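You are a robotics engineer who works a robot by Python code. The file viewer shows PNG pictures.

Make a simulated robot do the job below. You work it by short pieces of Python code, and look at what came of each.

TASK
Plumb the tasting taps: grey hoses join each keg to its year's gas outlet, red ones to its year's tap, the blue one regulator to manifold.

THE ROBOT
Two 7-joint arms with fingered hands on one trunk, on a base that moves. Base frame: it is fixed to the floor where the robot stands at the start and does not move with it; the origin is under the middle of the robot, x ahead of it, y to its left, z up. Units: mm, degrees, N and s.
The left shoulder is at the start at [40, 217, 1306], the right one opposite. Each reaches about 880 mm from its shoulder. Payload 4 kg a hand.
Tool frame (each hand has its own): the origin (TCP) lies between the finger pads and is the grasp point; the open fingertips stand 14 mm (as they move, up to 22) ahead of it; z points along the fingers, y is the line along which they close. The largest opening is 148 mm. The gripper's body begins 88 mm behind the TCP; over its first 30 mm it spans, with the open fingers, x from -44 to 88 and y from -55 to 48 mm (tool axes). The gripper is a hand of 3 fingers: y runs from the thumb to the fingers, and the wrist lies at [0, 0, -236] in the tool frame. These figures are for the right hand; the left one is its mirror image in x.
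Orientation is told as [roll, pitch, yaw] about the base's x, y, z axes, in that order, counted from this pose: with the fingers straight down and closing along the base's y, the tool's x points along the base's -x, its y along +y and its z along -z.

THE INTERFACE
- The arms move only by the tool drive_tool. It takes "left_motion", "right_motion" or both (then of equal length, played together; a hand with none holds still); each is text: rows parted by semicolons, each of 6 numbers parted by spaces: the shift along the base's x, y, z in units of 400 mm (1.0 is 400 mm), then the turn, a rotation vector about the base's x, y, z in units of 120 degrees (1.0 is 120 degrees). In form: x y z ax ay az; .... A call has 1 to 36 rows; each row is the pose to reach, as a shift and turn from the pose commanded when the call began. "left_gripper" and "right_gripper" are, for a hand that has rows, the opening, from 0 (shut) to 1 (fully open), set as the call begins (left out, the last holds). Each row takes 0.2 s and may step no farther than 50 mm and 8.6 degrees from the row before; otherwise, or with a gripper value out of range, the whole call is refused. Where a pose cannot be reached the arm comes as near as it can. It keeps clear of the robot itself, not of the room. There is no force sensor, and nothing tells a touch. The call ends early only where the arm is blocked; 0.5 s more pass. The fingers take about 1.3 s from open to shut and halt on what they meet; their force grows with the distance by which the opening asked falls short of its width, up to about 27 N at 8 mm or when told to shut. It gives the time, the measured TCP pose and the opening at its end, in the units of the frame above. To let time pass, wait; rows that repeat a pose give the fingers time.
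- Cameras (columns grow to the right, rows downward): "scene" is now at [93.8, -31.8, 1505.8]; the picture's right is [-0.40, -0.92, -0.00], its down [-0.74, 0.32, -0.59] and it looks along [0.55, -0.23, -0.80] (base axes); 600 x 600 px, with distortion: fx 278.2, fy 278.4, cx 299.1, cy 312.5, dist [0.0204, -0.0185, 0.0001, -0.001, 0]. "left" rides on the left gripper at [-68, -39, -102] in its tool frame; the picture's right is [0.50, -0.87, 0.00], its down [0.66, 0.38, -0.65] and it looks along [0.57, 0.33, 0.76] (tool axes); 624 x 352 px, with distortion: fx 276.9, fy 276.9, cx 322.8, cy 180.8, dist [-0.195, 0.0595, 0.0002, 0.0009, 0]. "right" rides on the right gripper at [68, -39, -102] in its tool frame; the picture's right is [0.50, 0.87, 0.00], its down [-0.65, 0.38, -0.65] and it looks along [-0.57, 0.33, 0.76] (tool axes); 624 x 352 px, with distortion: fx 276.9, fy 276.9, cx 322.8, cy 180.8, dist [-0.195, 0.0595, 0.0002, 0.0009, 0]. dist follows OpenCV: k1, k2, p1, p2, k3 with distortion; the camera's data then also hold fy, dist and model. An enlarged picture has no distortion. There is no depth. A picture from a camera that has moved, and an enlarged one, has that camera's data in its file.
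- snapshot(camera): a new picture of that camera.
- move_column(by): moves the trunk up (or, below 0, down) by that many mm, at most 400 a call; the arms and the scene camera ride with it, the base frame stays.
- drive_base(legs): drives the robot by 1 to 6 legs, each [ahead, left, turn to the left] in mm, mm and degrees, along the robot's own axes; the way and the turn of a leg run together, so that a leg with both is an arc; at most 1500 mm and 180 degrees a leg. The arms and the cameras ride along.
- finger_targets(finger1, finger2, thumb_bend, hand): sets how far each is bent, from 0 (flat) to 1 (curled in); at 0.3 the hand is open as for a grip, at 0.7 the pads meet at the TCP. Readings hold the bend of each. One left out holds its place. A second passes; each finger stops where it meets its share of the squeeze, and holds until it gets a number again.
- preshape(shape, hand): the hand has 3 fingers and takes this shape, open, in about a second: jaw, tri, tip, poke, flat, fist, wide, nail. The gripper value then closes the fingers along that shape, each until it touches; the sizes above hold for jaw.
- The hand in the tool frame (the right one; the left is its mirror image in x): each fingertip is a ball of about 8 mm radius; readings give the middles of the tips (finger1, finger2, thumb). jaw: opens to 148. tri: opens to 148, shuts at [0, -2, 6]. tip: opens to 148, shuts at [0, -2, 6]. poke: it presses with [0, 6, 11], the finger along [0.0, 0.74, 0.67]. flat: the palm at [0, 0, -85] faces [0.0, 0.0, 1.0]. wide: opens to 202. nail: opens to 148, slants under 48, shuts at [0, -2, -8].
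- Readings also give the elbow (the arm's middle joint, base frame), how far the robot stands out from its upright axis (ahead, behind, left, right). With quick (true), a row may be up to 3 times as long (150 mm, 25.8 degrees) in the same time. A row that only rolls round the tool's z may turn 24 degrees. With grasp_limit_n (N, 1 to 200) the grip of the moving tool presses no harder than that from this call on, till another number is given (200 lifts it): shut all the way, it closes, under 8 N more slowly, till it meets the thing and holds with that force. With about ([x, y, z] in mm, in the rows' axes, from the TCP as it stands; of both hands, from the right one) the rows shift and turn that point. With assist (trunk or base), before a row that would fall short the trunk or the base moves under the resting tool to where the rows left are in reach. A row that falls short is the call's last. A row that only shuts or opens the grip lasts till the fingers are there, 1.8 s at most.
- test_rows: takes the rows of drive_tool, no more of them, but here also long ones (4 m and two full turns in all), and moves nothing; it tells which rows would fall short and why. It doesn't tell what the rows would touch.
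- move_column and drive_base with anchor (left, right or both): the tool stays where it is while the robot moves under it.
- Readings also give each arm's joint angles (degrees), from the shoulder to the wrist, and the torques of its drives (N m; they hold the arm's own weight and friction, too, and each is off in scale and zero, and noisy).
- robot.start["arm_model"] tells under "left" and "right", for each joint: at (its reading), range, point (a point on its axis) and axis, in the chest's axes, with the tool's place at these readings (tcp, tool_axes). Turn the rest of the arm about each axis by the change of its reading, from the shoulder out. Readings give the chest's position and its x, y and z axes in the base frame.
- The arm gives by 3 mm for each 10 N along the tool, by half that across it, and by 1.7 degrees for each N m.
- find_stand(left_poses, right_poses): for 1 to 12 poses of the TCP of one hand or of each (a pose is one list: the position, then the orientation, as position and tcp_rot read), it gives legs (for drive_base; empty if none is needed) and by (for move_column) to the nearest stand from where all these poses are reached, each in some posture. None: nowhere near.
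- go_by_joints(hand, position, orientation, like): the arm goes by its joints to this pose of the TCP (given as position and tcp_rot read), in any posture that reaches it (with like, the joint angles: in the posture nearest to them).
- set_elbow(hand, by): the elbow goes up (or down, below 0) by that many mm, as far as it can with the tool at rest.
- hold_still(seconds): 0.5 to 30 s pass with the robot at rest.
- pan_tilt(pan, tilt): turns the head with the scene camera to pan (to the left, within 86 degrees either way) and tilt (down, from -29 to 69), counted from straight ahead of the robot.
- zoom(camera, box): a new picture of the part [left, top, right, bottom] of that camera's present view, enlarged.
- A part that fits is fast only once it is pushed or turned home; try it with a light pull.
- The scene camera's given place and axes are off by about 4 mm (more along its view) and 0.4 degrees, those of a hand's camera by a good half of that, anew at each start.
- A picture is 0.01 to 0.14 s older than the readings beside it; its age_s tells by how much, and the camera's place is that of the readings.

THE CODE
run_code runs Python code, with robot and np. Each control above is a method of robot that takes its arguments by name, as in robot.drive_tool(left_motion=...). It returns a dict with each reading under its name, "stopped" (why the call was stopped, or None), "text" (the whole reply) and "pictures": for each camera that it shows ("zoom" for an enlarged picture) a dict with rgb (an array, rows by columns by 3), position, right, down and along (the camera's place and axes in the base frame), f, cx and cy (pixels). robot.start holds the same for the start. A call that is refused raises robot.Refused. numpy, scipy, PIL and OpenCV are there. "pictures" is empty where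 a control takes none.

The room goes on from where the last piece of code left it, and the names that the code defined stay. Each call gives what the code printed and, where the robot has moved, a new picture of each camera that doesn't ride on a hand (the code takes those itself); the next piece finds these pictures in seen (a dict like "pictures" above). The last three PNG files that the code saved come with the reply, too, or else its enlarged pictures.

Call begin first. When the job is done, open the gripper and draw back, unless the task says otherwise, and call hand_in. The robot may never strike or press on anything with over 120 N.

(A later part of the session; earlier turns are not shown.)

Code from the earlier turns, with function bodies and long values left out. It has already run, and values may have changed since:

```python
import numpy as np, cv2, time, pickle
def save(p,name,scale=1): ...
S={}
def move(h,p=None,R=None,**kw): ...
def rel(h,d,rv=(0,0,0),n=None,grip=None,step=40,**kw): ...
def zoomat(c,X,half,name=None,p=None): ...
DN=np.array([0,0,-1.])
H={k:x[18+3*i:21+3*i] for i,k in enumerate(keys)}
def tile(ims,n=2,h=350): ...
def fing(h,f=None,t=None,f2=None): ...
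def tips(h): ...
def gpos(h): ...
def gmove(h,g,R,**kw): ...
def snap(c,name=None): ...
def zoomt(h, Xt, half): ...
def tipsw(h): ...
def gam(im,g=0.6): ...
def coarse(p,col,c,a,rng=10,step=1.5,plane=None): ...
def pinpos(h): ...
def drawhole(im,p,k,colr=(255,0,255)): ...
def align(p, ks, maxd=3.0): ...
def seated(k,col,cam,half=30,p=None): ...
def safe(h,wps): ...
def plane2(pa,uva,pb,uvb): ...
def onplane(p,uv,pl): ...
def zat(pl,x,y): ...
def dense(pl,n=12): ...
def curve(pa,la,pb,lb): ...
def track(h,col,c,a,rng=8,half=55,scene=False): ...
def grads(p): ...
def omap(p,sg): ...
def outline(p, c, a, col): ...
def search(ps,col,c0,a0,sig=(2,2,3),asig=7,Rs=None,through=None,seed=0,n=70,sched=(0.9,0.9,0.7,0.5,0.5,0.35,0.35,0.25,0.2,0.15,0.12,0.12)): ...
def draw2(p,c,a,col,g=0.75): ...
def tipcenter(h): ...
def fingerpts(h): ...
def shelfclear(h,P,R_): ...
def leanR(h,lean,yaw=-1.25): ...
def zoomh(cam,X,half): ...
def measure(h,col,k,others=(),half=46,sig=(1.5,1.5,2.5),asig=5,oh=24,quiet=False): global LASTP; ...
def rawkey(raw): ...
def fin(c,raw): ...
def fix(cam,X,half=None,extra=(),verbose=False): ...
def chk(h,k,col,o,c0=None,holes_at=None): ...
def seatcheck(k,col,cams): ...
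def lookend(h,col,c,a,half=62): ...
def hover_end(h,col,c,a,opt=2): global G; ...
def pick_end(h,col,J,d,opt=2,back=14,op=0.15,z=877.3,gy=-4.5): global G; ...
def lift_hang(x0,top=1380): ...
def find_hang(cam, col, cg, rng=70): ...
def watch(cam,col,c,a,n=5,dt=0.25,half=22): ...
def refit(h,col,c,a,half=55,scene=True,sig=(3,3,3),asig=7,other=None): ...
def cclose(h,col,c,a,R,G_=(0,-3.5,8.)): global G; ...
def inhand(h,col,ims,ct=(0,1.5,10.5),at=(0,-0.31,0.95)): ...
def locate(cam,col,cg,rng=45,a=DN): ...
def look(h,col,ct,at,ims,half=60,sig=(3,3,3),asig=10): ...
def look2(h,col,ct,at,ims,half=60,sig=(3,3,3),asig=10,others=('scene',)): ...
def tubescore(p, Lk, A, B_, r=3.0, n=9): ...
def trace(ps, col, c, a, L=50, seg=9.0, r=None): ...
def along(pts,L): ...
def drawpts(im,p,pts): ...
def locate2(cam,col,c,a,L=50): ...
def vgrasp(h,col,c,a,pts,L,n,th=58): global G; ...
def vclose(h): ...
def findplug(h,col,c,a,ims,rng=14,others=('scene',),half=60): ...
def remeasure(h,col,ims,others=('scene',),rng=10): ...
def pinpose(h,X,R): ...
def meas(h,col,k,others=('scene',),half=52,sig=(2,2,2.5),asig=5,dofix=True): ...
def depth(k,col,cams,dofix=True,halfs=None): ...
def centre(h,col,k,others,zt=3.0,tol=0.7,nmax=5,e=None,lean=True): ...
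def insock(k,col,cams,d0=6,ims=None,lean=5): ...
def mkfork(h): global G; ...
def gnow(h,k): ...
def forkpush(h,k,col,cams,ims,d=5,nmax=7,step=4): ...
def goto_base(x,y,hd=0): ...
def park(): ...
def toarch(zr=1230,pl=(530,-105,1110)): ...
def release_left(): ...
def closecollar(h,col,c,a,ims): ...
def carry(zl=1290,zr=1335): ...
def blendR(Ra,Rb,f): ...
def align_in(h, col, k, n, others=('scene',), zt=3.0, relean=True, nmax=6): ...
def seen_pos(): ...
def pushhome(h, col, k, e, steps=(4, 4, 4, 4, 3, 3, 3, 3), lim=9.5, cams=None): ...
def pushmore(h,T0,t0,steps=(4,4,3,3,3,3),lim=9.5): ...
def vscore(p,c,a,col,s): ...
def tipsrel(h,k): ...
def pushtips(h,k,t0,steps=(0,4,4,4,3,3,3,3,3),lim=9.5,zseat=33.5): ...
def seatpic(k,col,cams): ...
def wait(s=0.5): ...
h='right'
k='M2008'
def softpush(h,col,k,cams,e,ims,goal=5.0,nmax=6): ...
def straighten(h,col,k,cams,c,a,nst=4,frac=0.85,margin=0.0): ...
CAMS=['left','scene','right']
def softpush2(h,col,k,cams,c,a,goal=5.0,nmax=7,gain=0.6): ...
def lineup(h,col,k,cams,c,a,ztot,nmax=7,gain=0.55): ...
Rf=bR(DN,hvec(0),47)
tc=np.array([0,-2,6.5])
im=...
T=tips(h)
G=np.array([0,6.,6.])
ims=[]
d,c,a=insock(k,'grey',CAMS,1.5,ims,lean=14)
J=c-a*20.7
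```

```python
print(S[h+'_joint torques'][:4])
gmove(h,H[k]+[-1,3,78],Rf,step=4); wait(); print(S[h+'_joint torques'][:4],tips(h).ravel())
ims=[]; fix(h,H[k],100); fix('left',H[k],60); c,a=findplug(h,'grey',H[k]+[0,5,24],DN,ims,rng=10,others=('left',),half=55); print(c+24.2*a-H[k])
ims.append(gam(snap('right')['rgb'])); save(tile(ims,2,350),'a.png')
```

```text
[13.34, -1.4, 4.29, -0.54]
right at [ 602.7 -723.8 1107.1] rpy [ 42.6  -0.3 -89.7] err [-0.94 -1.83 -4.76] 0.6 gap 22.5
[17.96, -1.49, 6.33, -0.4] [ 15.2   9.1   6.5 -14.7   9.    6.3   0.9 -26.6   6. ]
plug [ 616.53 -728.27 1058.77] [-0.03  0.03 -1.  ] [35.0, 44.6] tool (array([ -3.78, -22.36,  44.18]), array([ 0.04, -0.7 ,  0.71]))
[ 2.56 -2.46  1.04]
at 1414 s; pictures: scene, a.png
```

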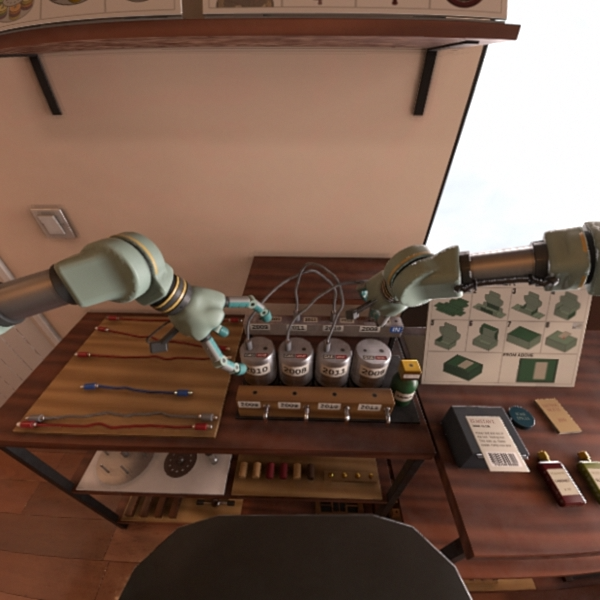

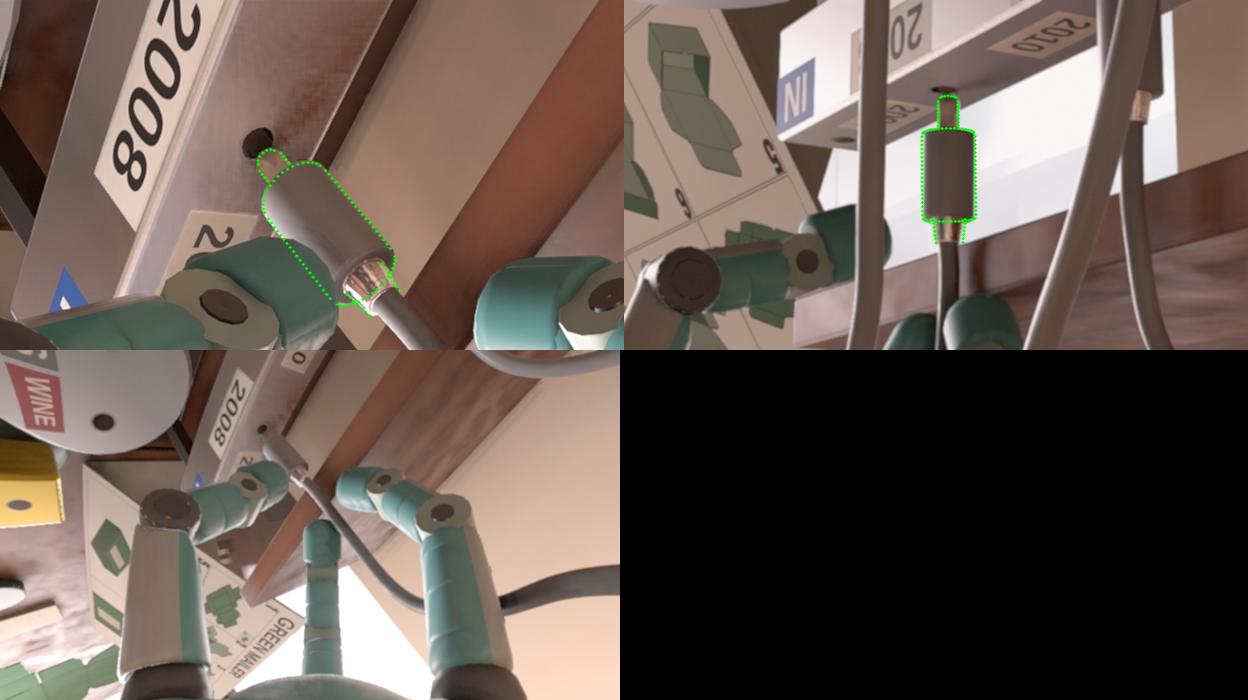

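```python
def freefit(h,col,k,c,a,ims,other='left',rng=6):
    fix(h,H[k],100); fix(other,H[k],60); V=zoomh(h,c,50); Z=zoomh(other,c,24 if other!='scene' else 16)
    best=None
    for c0 in (c,coarse(Z,col,c,a,rng,1.5),coarse(V,col,c,a,rng,1.5)):
        c1,a1,sc=search([V,Z],col,c0,a,sig=(3,3,2),asig=10)
        if best is None or sum(sc)>sum(best[2]): best=(c1,a1,sc)
    c,a,sc=best; print('pin',(c+24.2*a-H[k]).round(1),'lean',np.degrees(a[:2]).round(1),'J',(c-20.7*a-H[k]).round(1),'G',(gpos(h)-H[k]).round(1),[round(float(s)) for s in sc],S[h+'_joint torques'][0])
    ims[:]=[drawhole(draw2(p,c,a,col),p,k) for p in (V,Z)]
    return c,a
ims=[]
for i in range(3):
    e=c+24.2*a-H[k]
    if np.hypot(e[0],e[1])<1.0: break
    rel(h,[-e[0]*0.9,-e[1]*0.9,max(0,2-e[2])],n=3); wait(1); c,a=freefit(h,'grey',k,c,a,ims)
save(tile(ims,2,350),'a.png')
```

```text
pin [ 0.6 -1.5  1.7] lean [-1.4  1.4] J [ 1.7 -2.6 46.6] G [-4.5  2.6 73.8] [39, 46] 18.13
pin [-0.1  0.9  1.1] lean [-2.   1.6] J [ 1.5 -0.4 45.9] G [-5.1  3.8 73.4] [40, 42] 18.13
at 1419 s; pictures: scene, a.png
```

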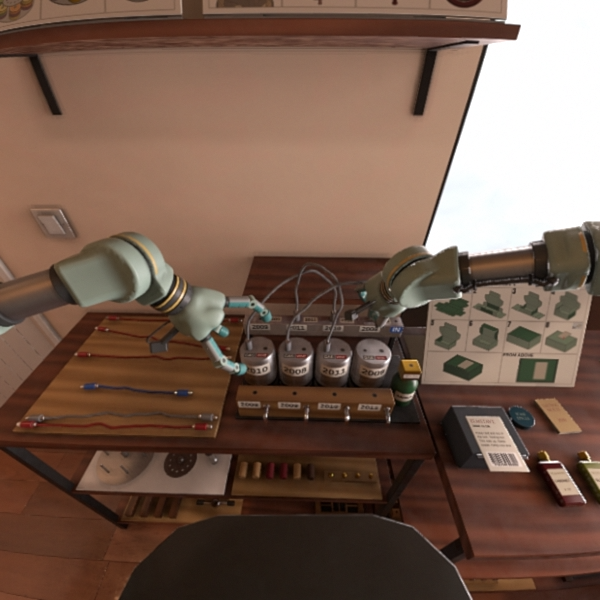

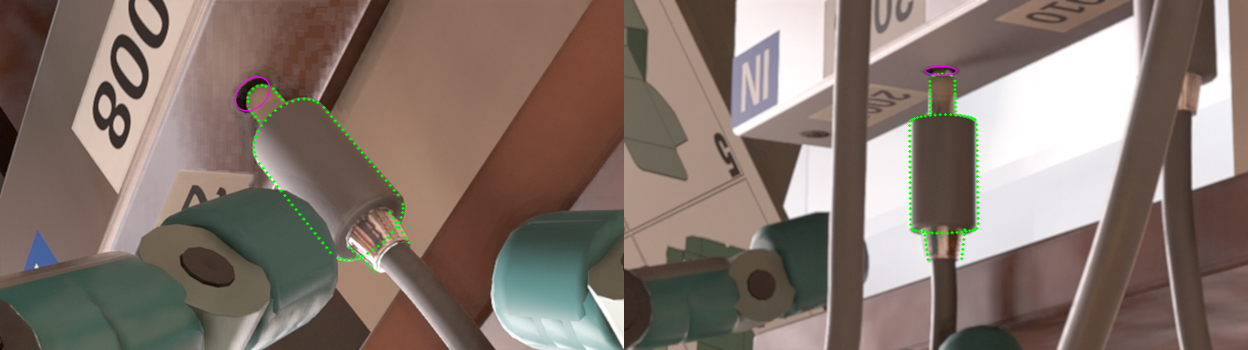

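```python
for z in (69,64,59,54,49):
    g=gpos(h)-H[k]; J=c-20.7*a-H[k]
    tx=-5 if z>66 else min(-3.5,J[0]); ty=g[1] if z>66 else 0.5*(g[1]+J[1])
    rel(h,[(tx-g[0])*0.8,(ty-g[1])*0.8,z-g[2]],n=3); wait(0.7); c,a=freefit(h,'grey',k,c,a,ims)
    e=c+24.2*a-H[k]
    if np.hypot(e[0],e[1])>2.2 or np.degrees(np.hypot(a[0],a[1]))>14 or S[h+'_joint torques'][0]<16: break
save(tile(ims,2,350),'a.png')
```

```text
pin [-4.3 -0.6 -0.4] lean [-10.7   1. ] J [ 4.  -1.3 43.7] G [-4.3  3.7 69.9] [41, 41] 18.02
at 1421 s; pictures: scene, a.png
```

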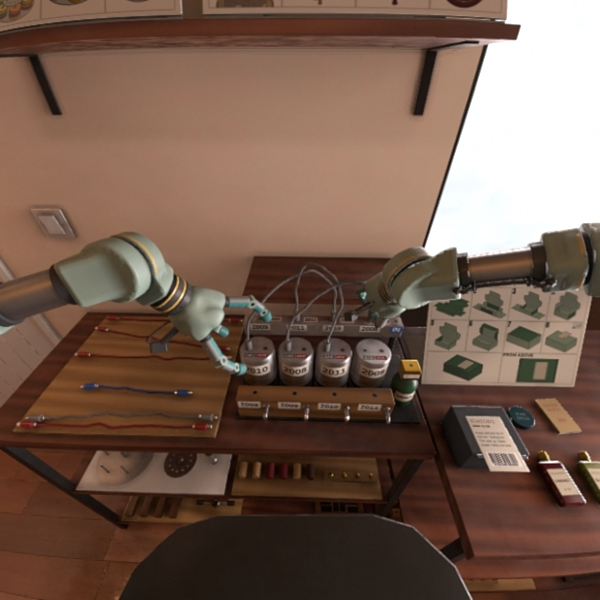

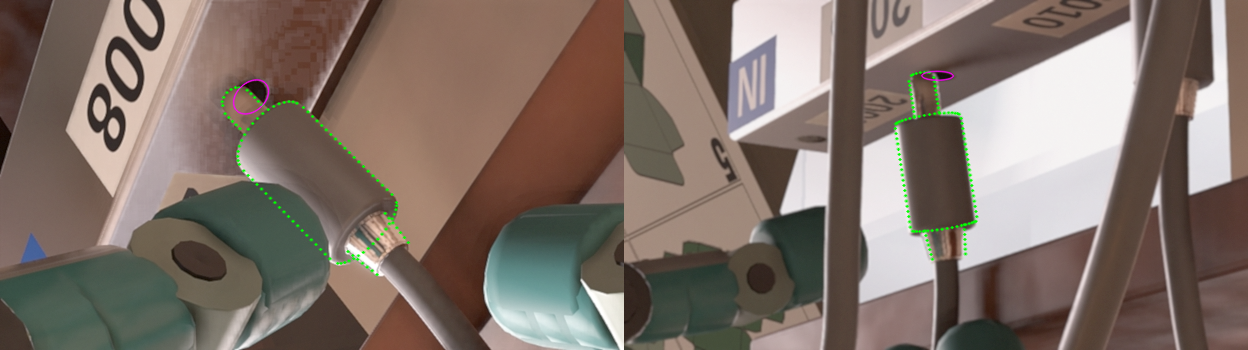

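```python
gmove(h,H[k]+[-3,1.5,75],Rf,step=3,verbose=False); wait(1); c,a=freefit(h,'grey',k,c+[0,0,2],a,ims)
fix(h,H[k],100); fix('left',H[k],60); V=zoomh(h,c+[0,0,30],70); Z=zoomh('left',c+[0,0,30],34)
pts,s=trace([V,Z],'grey',c,a,L=40); print((pts-H[k]).round(1),s)
save(tile([drawpts(drawpts(gam(p['rgb']),p,pts),p,[gpos(h)]) for p in (V,Z)],2,400),'a.png')
```

```text
pin [ 0.8 -2.5  4.3] lean [-2.3  2.4] J [ 2.6 -4.4 49.1] G [-3.4  1.7 75.3] [31, 46] 18.08
[[ 2.6 -4.4 49.1]
 [ 2.2 -2.5 57.9]
 [ 0.2 -1.3 66.6]
 [-0.2 -1.7 75.6]
 [-2.8  0.2 84. ]
 [-8.6  3.8 89.8]] 1.4202065656961462
at 1424 s; pictures: scene, a.png
```

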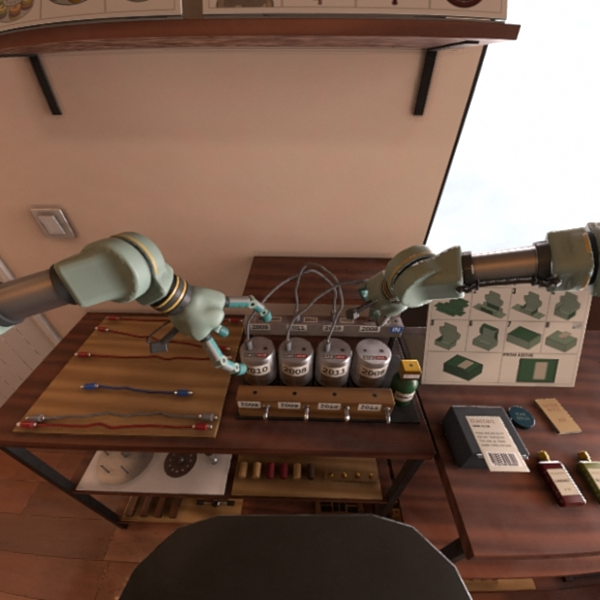

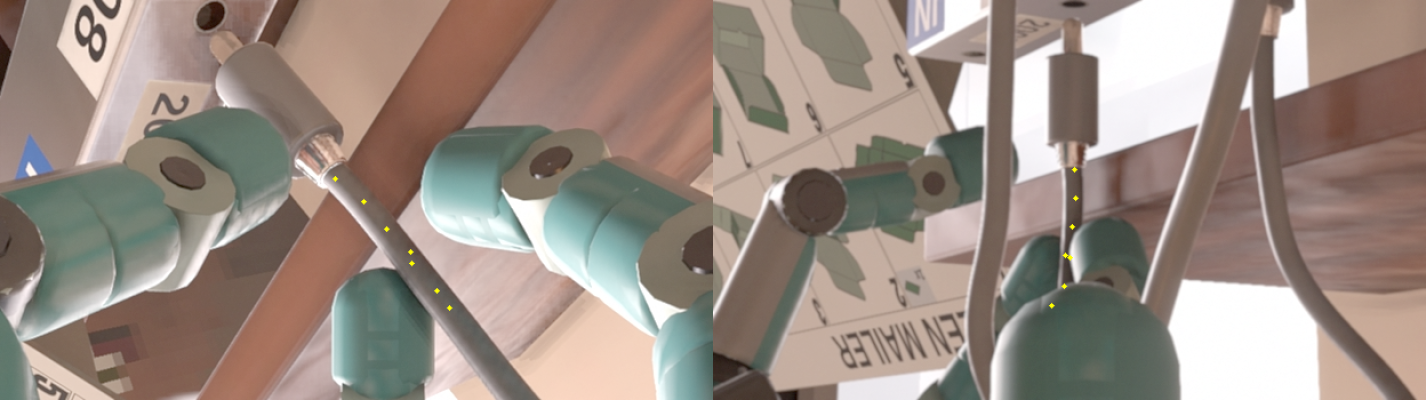

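```python
def hoseat(h,col,k,c,a,z,ims,other='left'):
    V=zoomh(h,c+[0,0,20],64); Z=zoomh(other,c+[0,0,20],30)
    L=max(12,z-(c[2]-H[k][2]+12.7))
    pts,s=trace([V,Z],col,c,a,L=L-6); q=pts-H[k]
    X=np.array([np.interp(z,q[:,2],q[:,i]) for i in range(3)]); X[2]=z
    ims[:]=[drawpts(drawpts(draw2(p,c,a,col),p,pts),p,[gpos(h)]) for p in (V,Z)]
    return X,s
rel(h,[1.5,-2,0],n=2); fing(h,0.70); wait(); print(tips(h).ravel())
c,a=freefit(h,'grey',k,c,a,ims)
e=c+24.2*a-H[k]; dv=np.array([-7-e[0],-e[1],0]); rel(h,dv,n=4); wait(1); c,a=freefit(h,'grey',k,c+dv,a,ims)
e=c+24.2*a-H[k]; rel(h,[0,0,-e[2]-0.3],n=3); wait(); c,a=freefit(h,'grey',k,c-[0,0,e[2]],a,ims); print(tips(h).ravel())
save(tile(ims,2,350),'a.png')
```

```text
[ 10.5   3.9   7.   -9.9   5.2   7.    0.3 -25.5   5.4]
pin [-0.8  2.3 -0. ] lean [-2.2  2.8] J [ 0.9  0.1 44.8] G [-2.1 -0.3 75.8] [43, 43] 17.85
pin [-1.9 -0.4 -0.6] lean [3.4 1.9] J [-4.6 -1.9 44.2] G [-8.3 -2.7 75.1] [52, 45] 17.57
pin [-2.2 -0.4 -0.3] lean [2.6 1.3] J [-4.2 -1.4 44.6] G [-7.4 -2.3 75.4] [52, 44] 18.11
[ 10.5   3.9   7.   -9.9   5.2   7.    0.3 -25.5   5.4]
at 1432 s; pictures: scene, a.png
```

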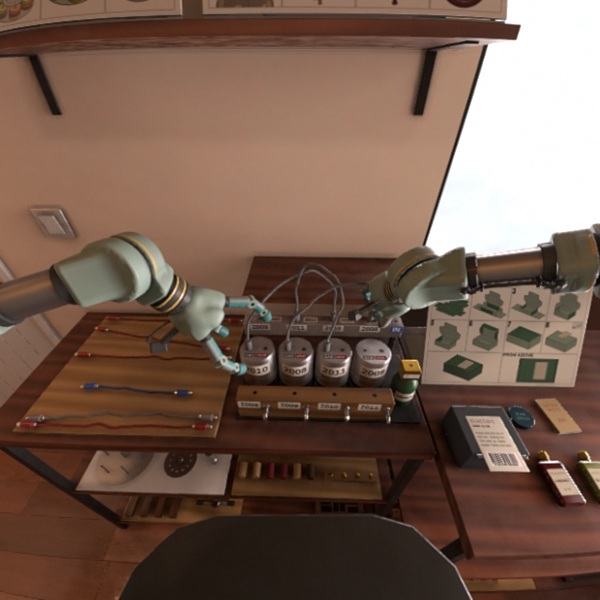

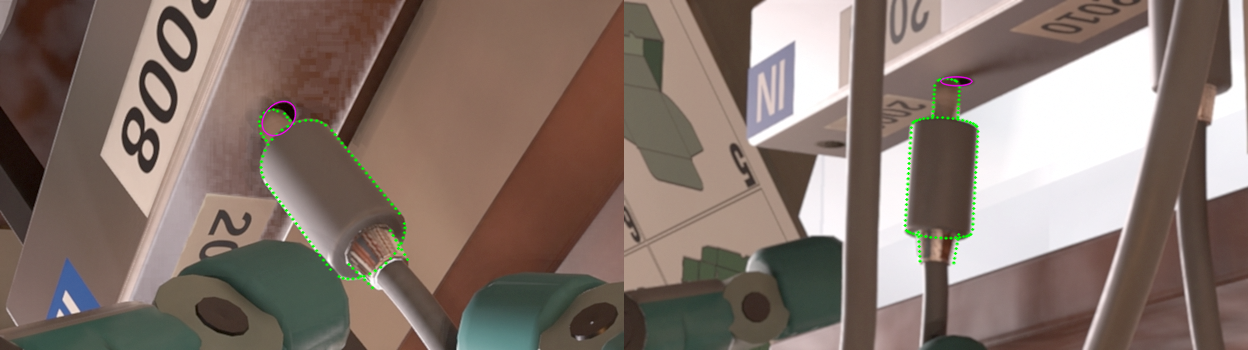

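```python
rel(h,[2,0.7,-1.5],n=2); wait(); c,a=freefit(h,'grey',k,c,a,ims)
def inch(h,col,k,c,a,dz,ims):
    z=gpos(h)[2]-H[k][2]-dz
    fing(h,0.675); c,a=freefit(h,col,k,c,a,ims)
    X,s=hoseat(h,col,k,c,a,z,ims); g=gpos(h)-H[k]; print('  hose',X.round(1),'%.2f'%s)
    X[0]=np.clip(X[0],g[0]-6,min(-3,g[0]+6)); X[1]=np.clip(X[1],g[1]-3,g[1]+3)
    rel(h,X-g,n=4); wait(0.6); c,a=freefit(h,col,k,c,a,ims)
    X,s=hoseat(h,col,k,c,a,z,ims); print('  hose',X.round(1),'%.2f'%s)
    return c,a,X
c,a,X=inch(h,'grey',k,c,a,8,ims); save(tile(ims,2,350),'a.png')
```

```text
pin [ 0.3 -0.7 -0.8] lean [ 6.6 -2.2] J [-4.9  1.  43.8] G [-6.3 -0.4 75.1] [44, 48] 17.81
pin [-0.1 -3.   1.8] lean [ 0.1 -0.2] J [-0.1 -2.9 46.7] G [-6.3 -0.4 75.1] [37, 45] 17.73
  hose [-2.4 -2.1 67.1] 1.36
pin [-0.6 -3.5  0.3] lean [-8.4  5.4] J [ 6.  -7.8 44.5] G [-2.8 -4.2 66.7] [38, 49] 18.09
  hose [ 15.  -14.2  67.1] 1.11
at 1437 s; pictures: scene, a.png
```

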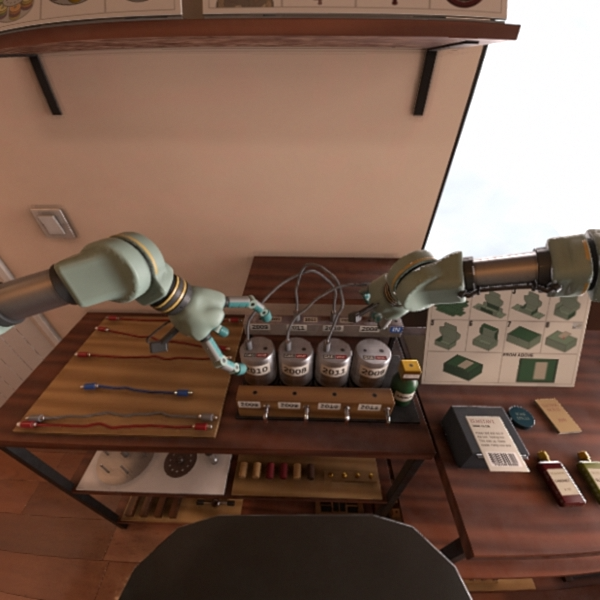

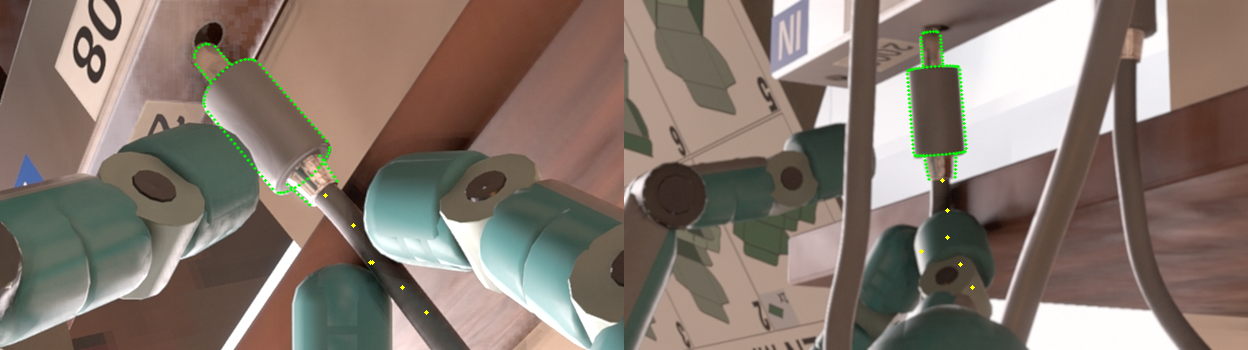

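```python
def gfix(h,k):
    fix(h,H[k],100); V=zoomt(h,G,50); P,R_=V['tcp']; return P+R_@G-H[k]
g=gfix(h,k); print(g)
rel(h,np.array([1.0,-6,68.5])-g,n=3); wait(); print(gfix(h,k),S[h+'_joint torques'][:4])
fing(h,0.70); wait(); print(tips(h).ravel()); c,a=freefit(h,'grey',k,c,a,ims); ims.append(gam(zoomt(h,G,45)['rgb']))
save(tile(ims,3,300),'a.png')
```

```text
[-2.76 -4.18 66.73]
[-1.28 -4.95 68.35] [20.52, -0.64, 7.34, -3.06]
[  7.9   1.8   6.8  -6.5   2.1   7.    0.3 -25.5   5.4]
pin [-1.2 -3.3  0.6] lean [-10.6  10.8] J [  7.1 -11.8  43.9] G [ 0.6 -6.8 69.7] [37, 41] 17.26
at 1441 s; pictures: scene, a.png
```

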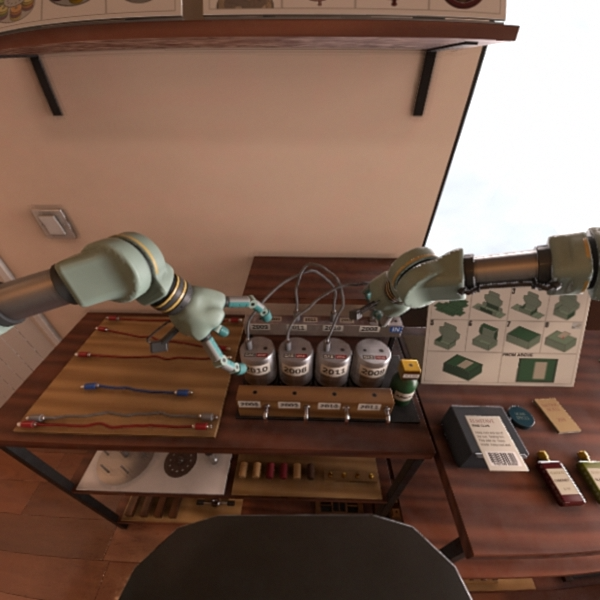

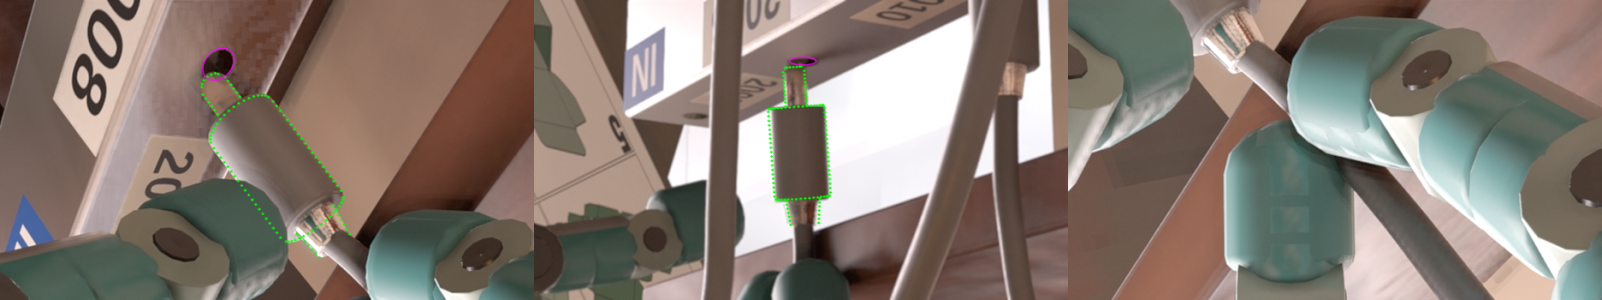

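```python
rel(h,[-3,0,2],n=2); fing(h,0.64,0.60)
gmove(h,H[k]+[-2,-7,78],Rf,step=3,verbose=False); wait(1); c,a=freefit(h,'grey',k,c,a,ims)
gmove(h,H[k]+[13,-7,78],Rf,step=3,verbose=False); wait(1); c,a=freefit(h,'grey',k,c,a,ims)
ims.append(gam(zoomt(h,G,45)['rgb'])); ims.append(gam(zoomh('left',gpos(h),24)['rgb'])); save(tile(ims,2,330),'a.png')
```

```text
pin [-1.5 -8.1 11.6] lean [-7.4  0.5] J [ 4.4 -8.5 56.1] G [-2.2 -5.5 78.9] [39, 22] 17.85
right at [ 615.1 -732.3 1113.5] rpy [ 42.9   0.  -90.3] err [-2.54 -0.33  1.64] 0.3 gap 25.8
pin [ -0.9 -11.9   9.6] lean [-3.9 -0.3] J [  2.2 -11.7  54.4] G [15.  -6.6 77.2] [28, 43] 19.04
at 1456 s; pictures: scene, a.png
```

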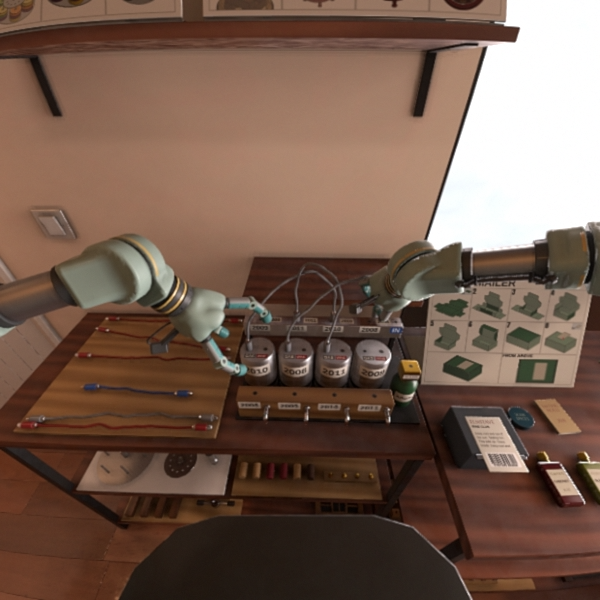

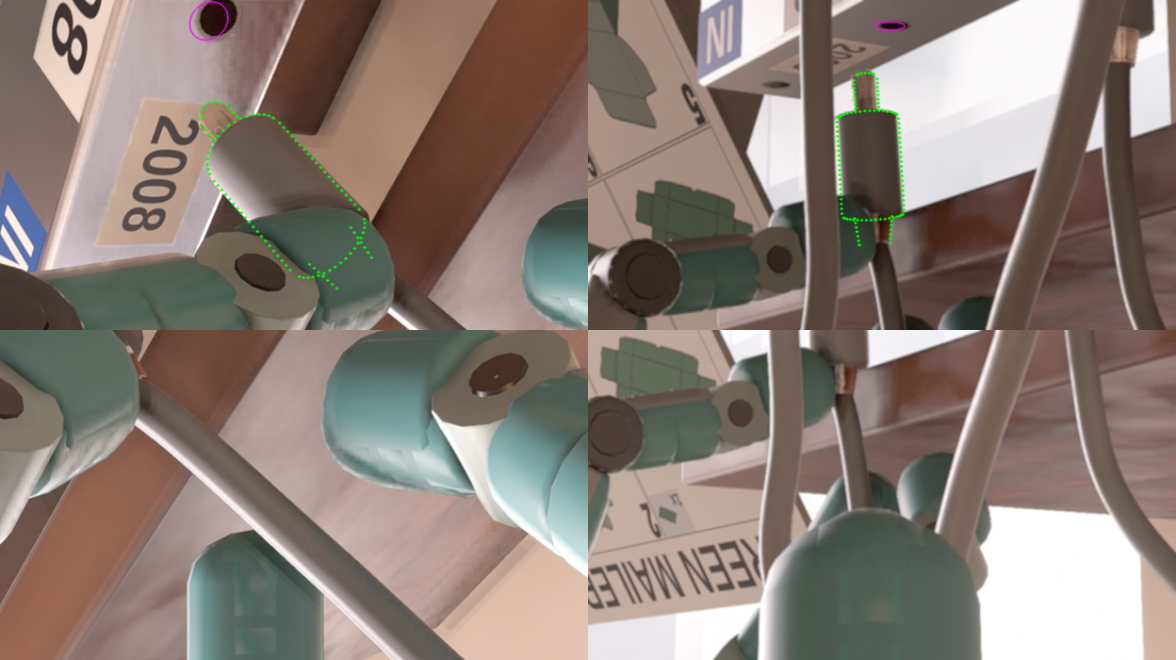

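```python
rel(h,[1.5,-3,0],n=2); fing(h,0.70); wait(); print(tips(h).ravel()); i0=gam(zoomt(h,G,45)['rgb'])
rel(h,[-20,5,0],n=6); wait(1); c,a=freefit(h,'grey',k,c+[-12,3,0],a,ims,rng=10); print(tips(h).ravel())
ims+=[i0,gam(zoomt(h,G,45)['rgb'])]; save(tile(ims,2,330),'a.png')
```

```text
[  7.7   4.1   6.4  -7.8   4.5   5.8   0.2 -27.5   4.2]
pin [-16.7  -2.    6.6] lean [0.2 5.8] J [-16.9  -6.5  51.3] G [-5.8 -6.1 77.9] [36, 30] 17.77
[  7.7   4.1   6.4  -7.8   4.5   5.8   0.2 -27.5   4.2]
at 1461 s; pictures: scene, a.png
```

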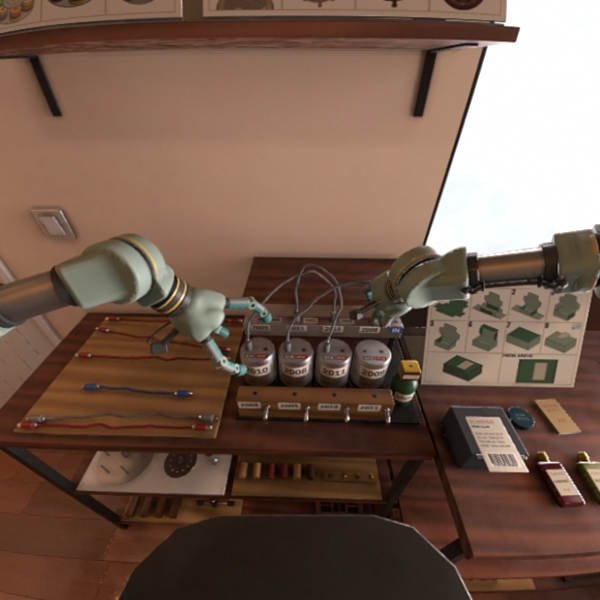

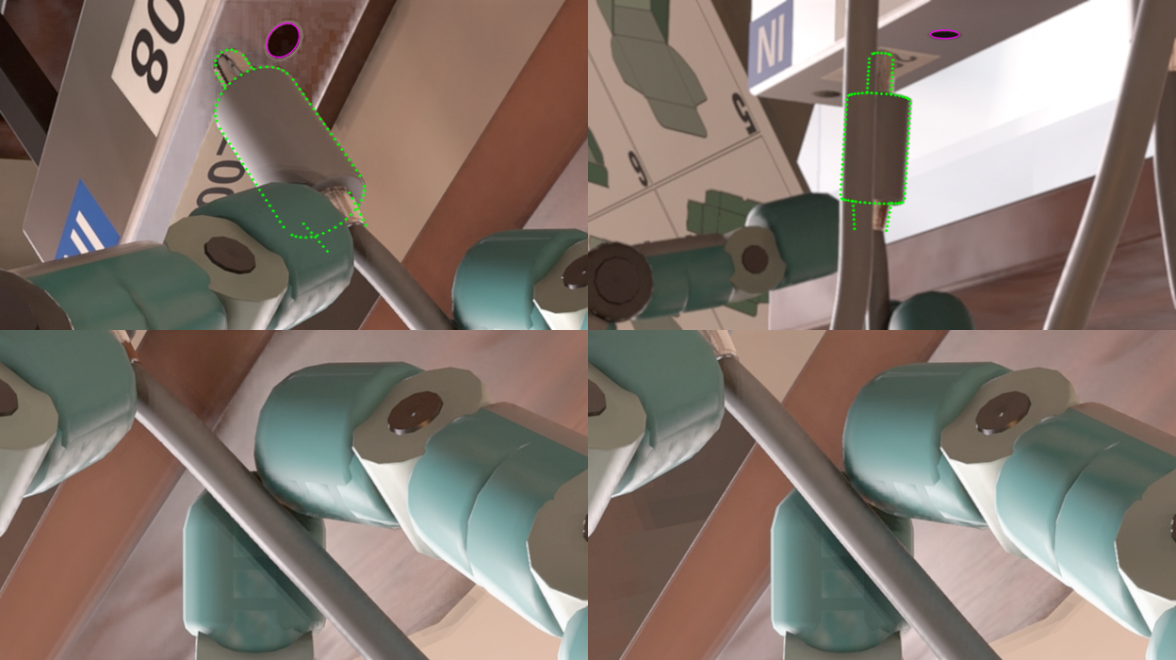

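```python
dv=np.array([8,3,0]); rel(h,dv,n=3); wait(1); c,a=freefit(h,'grey',k,c+dv,a,ims)
for x_,z in ((1.5,71.5),(-3.5,66),(-3.5,60),(-3.5,55)):
    g=gpos(h)-H[k]; J=c-20.7*a-H[k]; e=c+24.2*a-H[k]
    rel(h,[x_-g[0],np.clip(e[1]-g[1],-2,2)*0.7,z-g[2]],n=3); wait(0.7); c,a=freefit(h,'grey',k,c-[0,0,min(e[2],5)],a,ims)
    if np.degrees(np.hypot(a[0],a[1]))>17 or S[h+'_joint torques'][0]<16: break
save(tile(ims,2,350),'a.png')
```

```text
pin [-12.7   0.1   6.2] lean [-4.3  5.9] J [-9.3 -4.5 50.7] G [ 1.8 -2.3 77.9] [37, 30] 18.6
pin [-10.8  -0.    0.3] lean [-1.9  3.5] J [-9.3 -2.8 45.1] G [ 1.1 -0.6 71.9] [33, 32] 17.98
pin [-10.7  -0.3   0.2] lean [3.5 2.7] J [-13.5  -2.5  45. ] G [-3.3 -0.8 65.6] [29, 30] 18.16
pin [-6.2  0.5  0.2] lean [8.6 3.5] J [-12.9  -2.2  44.5] G [-3.9 -0.7 58.7] [37, 40] 18.1
pin [-6.1  0.7  0.2] lean [6.5 3.7] J [-11.2  -2.2  44.8] G [-3.2  0.3 56.4] [37, 38] 17.89
at 1476 s; pictures: scene, a.png
```

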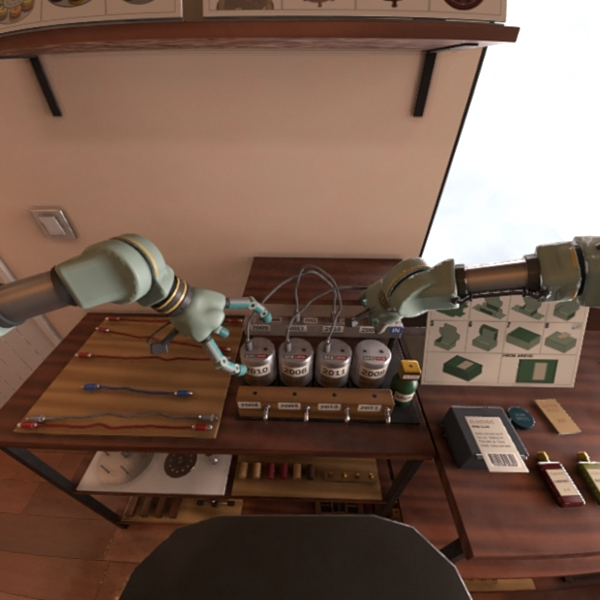

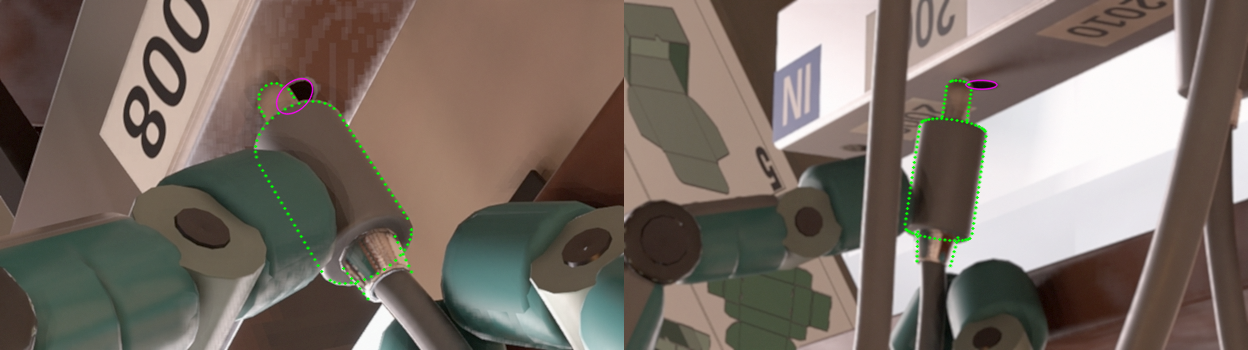

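```python
rel(h,[-5,0,0],n=2)
for t_ in (0.64,0.67,0.70):
    fing(h,None,t_); c,a=freefit(h,'grey',k,c,a,ims,rng=8); print(tips(h).ravel())
rel(h,[0,0,4],n=2); wait(); c,a=freefit(h,'grey',k,c+[0,0,3],a,ims,rng=8)
save(tile(ims,2,350),'a.png')
```

```text
pin [-2.6  2.9  1.8] lean [18.   4.8] J [-16.6  -0.9  44.2] G [-8.8  0.3 57.2] [37, 45] 17.99
[  6.7   4.    6.2  -7.8   4.5   5.8   0.2 -18.9   6.1]
pin [4.  3.4 4.6] lean [23.2  6.5] J [-14.2  -1.7  45.4] G [-8.6  0.3 56.7] [38, 47] 17.68
[  7.    4.6   7.3  -6.9   4.9   5.7  -0.3 -16.1   7. ]
pin [15.4  3.  11.1] lean [35.   6.5] J [-12.1  -2.1  46.3] G [-8.7  0.4 56.9] [27, 49] 18.02
[  7.    4.6   7.3  -7.    6.    6.3  -0.2 -12.    7.7]
pin [14.8  2.  14.8] lean [35.2  6.1] J [-12.8  -2.7  49.9] G [-9.3 -0.4 60.5] [27, 48] 18.2
at 1481 s; pictures: scene, a.png
```

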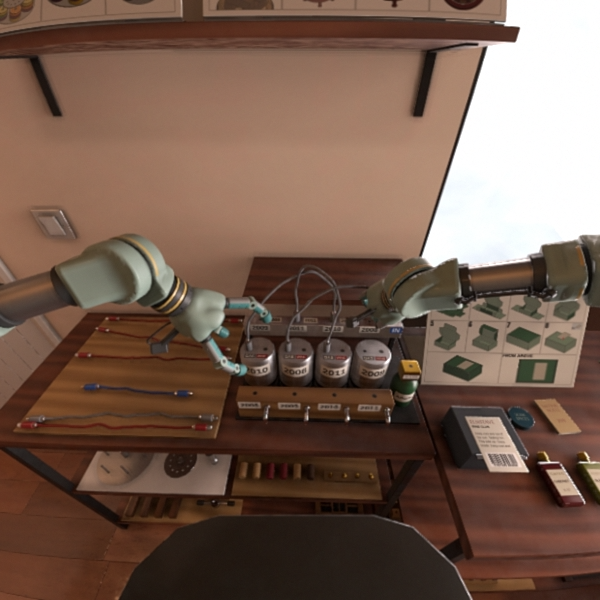

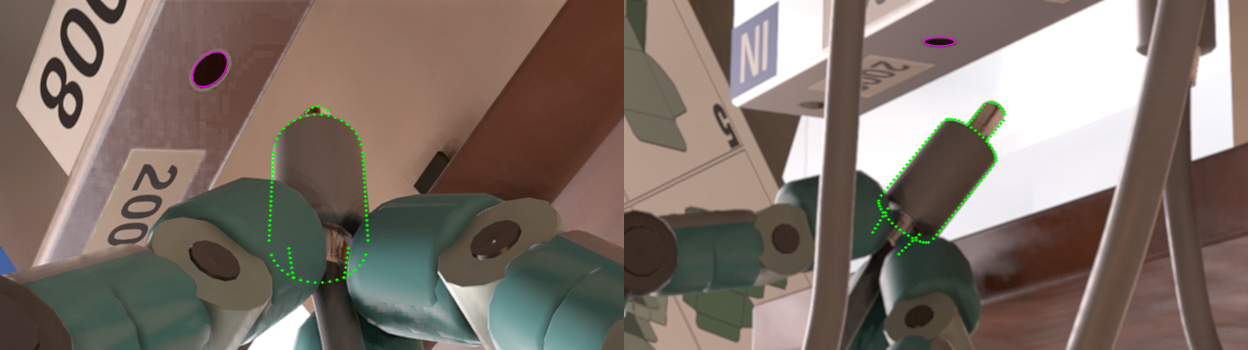

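```python
rel(h,[-10,0,0],n=3); c=c+[-10,0,0]
fing(h,0.68,None); print(tips(h).ravel()); fing(h,None,0.71); print(tips(h).ravel()); i0=gam(zoomt(h,G,40)['rgb'])
fing(h,0.705,None); print(tips(h).ravel()); i1=gam(zoomt(h,G,40)['rgb'])
save(tile([i0,i1],2,350),'a.png')
```

```text
[ 10.1   5.7   5.7 -10.2   7.2   5.5   0.2  -9.7   7.3]
[ 10.1   5.7   5.7 -10.8   6.9   5.9   0.2  -7.3   5.1]
[ 9.6  5.5  6.3 -9.9  6.6  7.3  0.2 -7.3  5.1]
at 1485 s; pictures: scene, a.png
```

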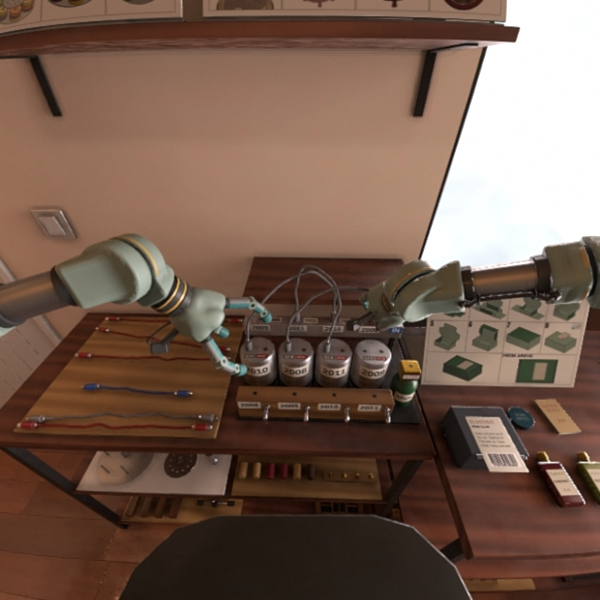

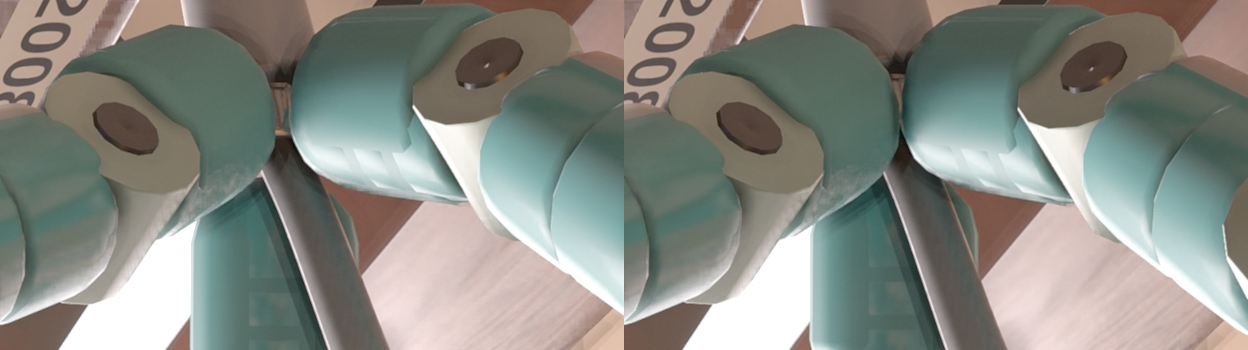

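```python
for t_ in (0.66,0.58):
    fing(h,None,t_); wait(0.7); print(tips(h).ravel()); c,a=freefit(h,'grey',k,c,a,ims,rng=12)
save(tile(ims,2,350),'a.png')
```

```text
[  9.9   4.6   7.3 -10.2   4.3   6.4   0.  -14.7   6.2]
pin [-6.1  3.9 10.1] lean [16.4  7.2] J [-18.9  -1.7  52.8] G [-18.    0.1  60.6] [36, 37] 17.72
[  9.9   4.6   7.3 -10.2   4.3   6.4  -0.7 -32.2   5.9]
pin [-6.9  4.2  9.8] lean [15.5  8.1] J [-19.1  -2.1  52.5] G [-18.   -0.   60.7] [50, 32] 17.76
at 1488 s; pictures: scene, a.png
```

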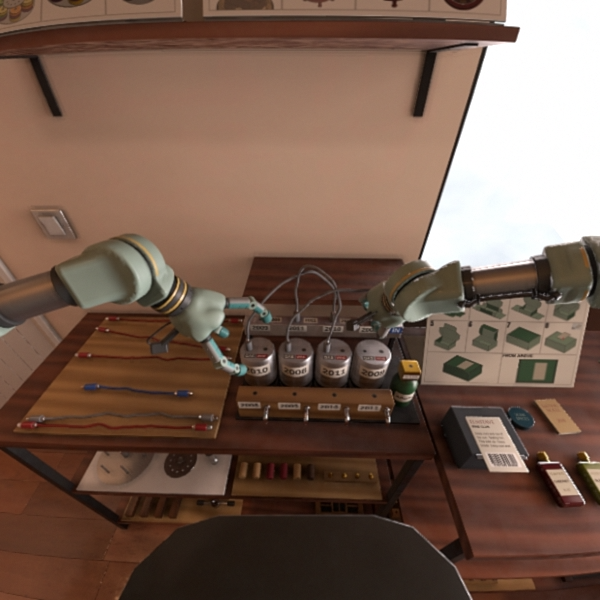

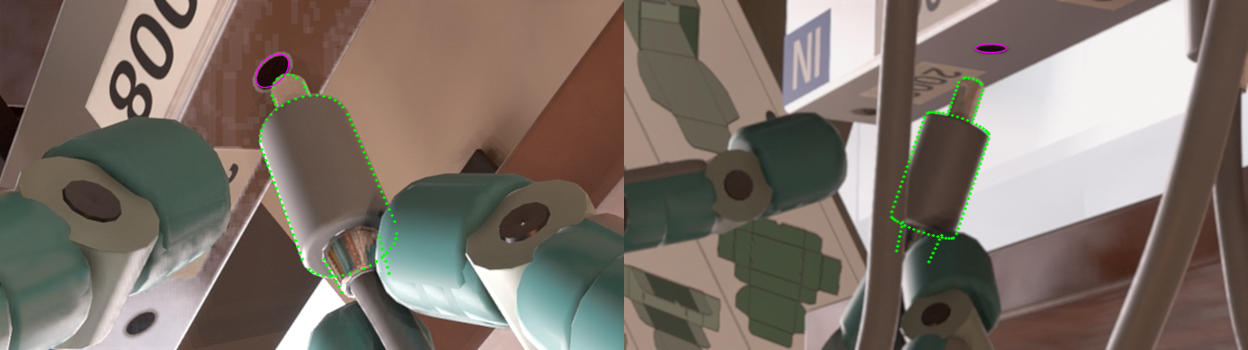

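```python
def pin_to_hole(h,col,k,c,a,ims,other='left'):
    for i in range(4):
        e=c+24.2*a-H[k]
        if np.hypot(e[0],e[1])<0.8 and e[2]<3.5: break
        dv=np.array([-e[0]*0.95,-e[1]*0.95,2.2-e[2]]); rel(h,dv,n=3); wait(0.7); c,a=freefit(h,col,k,c+dv,a,ims,other)
    e=c+24.2*a-H[k]; dv=np.array([-e[0],-e[1],-e[2]-2.2]); rel(h,dv,n=3); wait(0.6); return freefit(h,col,k,c+dv,a,ims,other)
c,a=pin_to_hole(h,'grey',k,c,a,ims); save(tile(ims,2,350),'a.png')
```

```text
pin [-0.2  0.6  1. ] lean [15.6  8.7] J [-12.4  -6.3  43.6] G [-11.6  -3.9  51.9] [48, 46] 17.75
pin [-0.1 -1.1 -0.5] lean [15.4  8.7] J [-12.1  -8.   42.3] G [-11.   -5.9  50.3] [46, 44] 17.69
at 1491 s; pictures: scene, a.png
```

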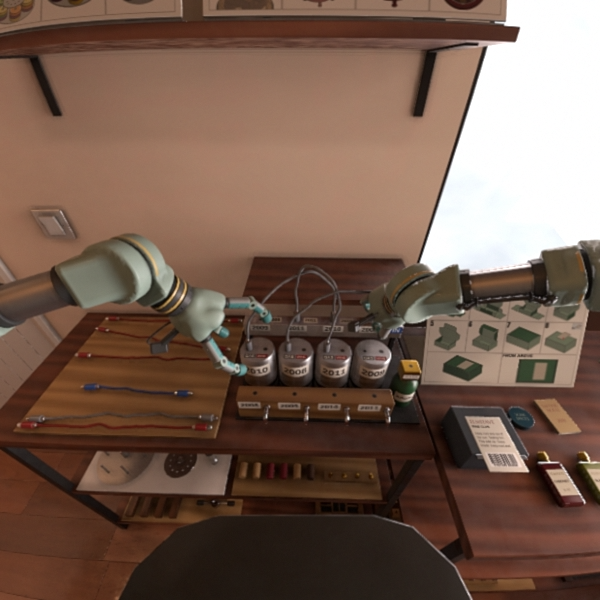

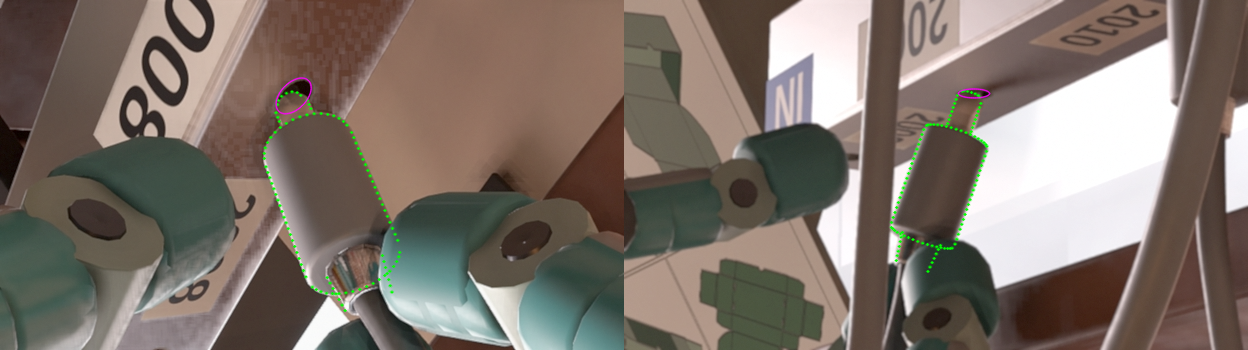

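```python
t0=17.8
for tgt in ((-9,-3,48.7),(-6,-0.5,48.2),(-3,1.5,47)):
    g=gfix(h,k); rel(h,np.array(tgt)-g,n=3); wait(); c,a=freefit(h,'grey',k,c,a,ims); print(tips(h)[:2].ravel())
    e=c+24.2*a-H[k]
    if np.hypot(e[0],e[1])>2.5: break
save(tile(ims,2,350),'a.png')
```

```text
pin [-0.1 -0.1 -1.5] lean [14.2  4.7] J [-11.2  -3.8  41.9] G [-8.4 -2.4 48.7] [45, 38] 16.35
[  9.1   3.8   6.5 -10.2   4.3   6.4]
pin [-0.2 -0.1 -2.4] lean [11.   2.4] J [-8.8 -2.  41.6] G [-6.7 -0.1 48.3] [42, 38] 15.84
[ 9.2  4.7  6.5 -9.9  5.5  6.8]
pin [-0.3 -0.  -2.6] lean [10.   0.7] J [-8.1 -0.6 41.6] G [-3.5  1.7 47.5] [43, 36] 17.59
[ 9.2  4.7  6.5 -9.9  5.5  6.8]
at 1496 s; pictures: scene, a.png
```

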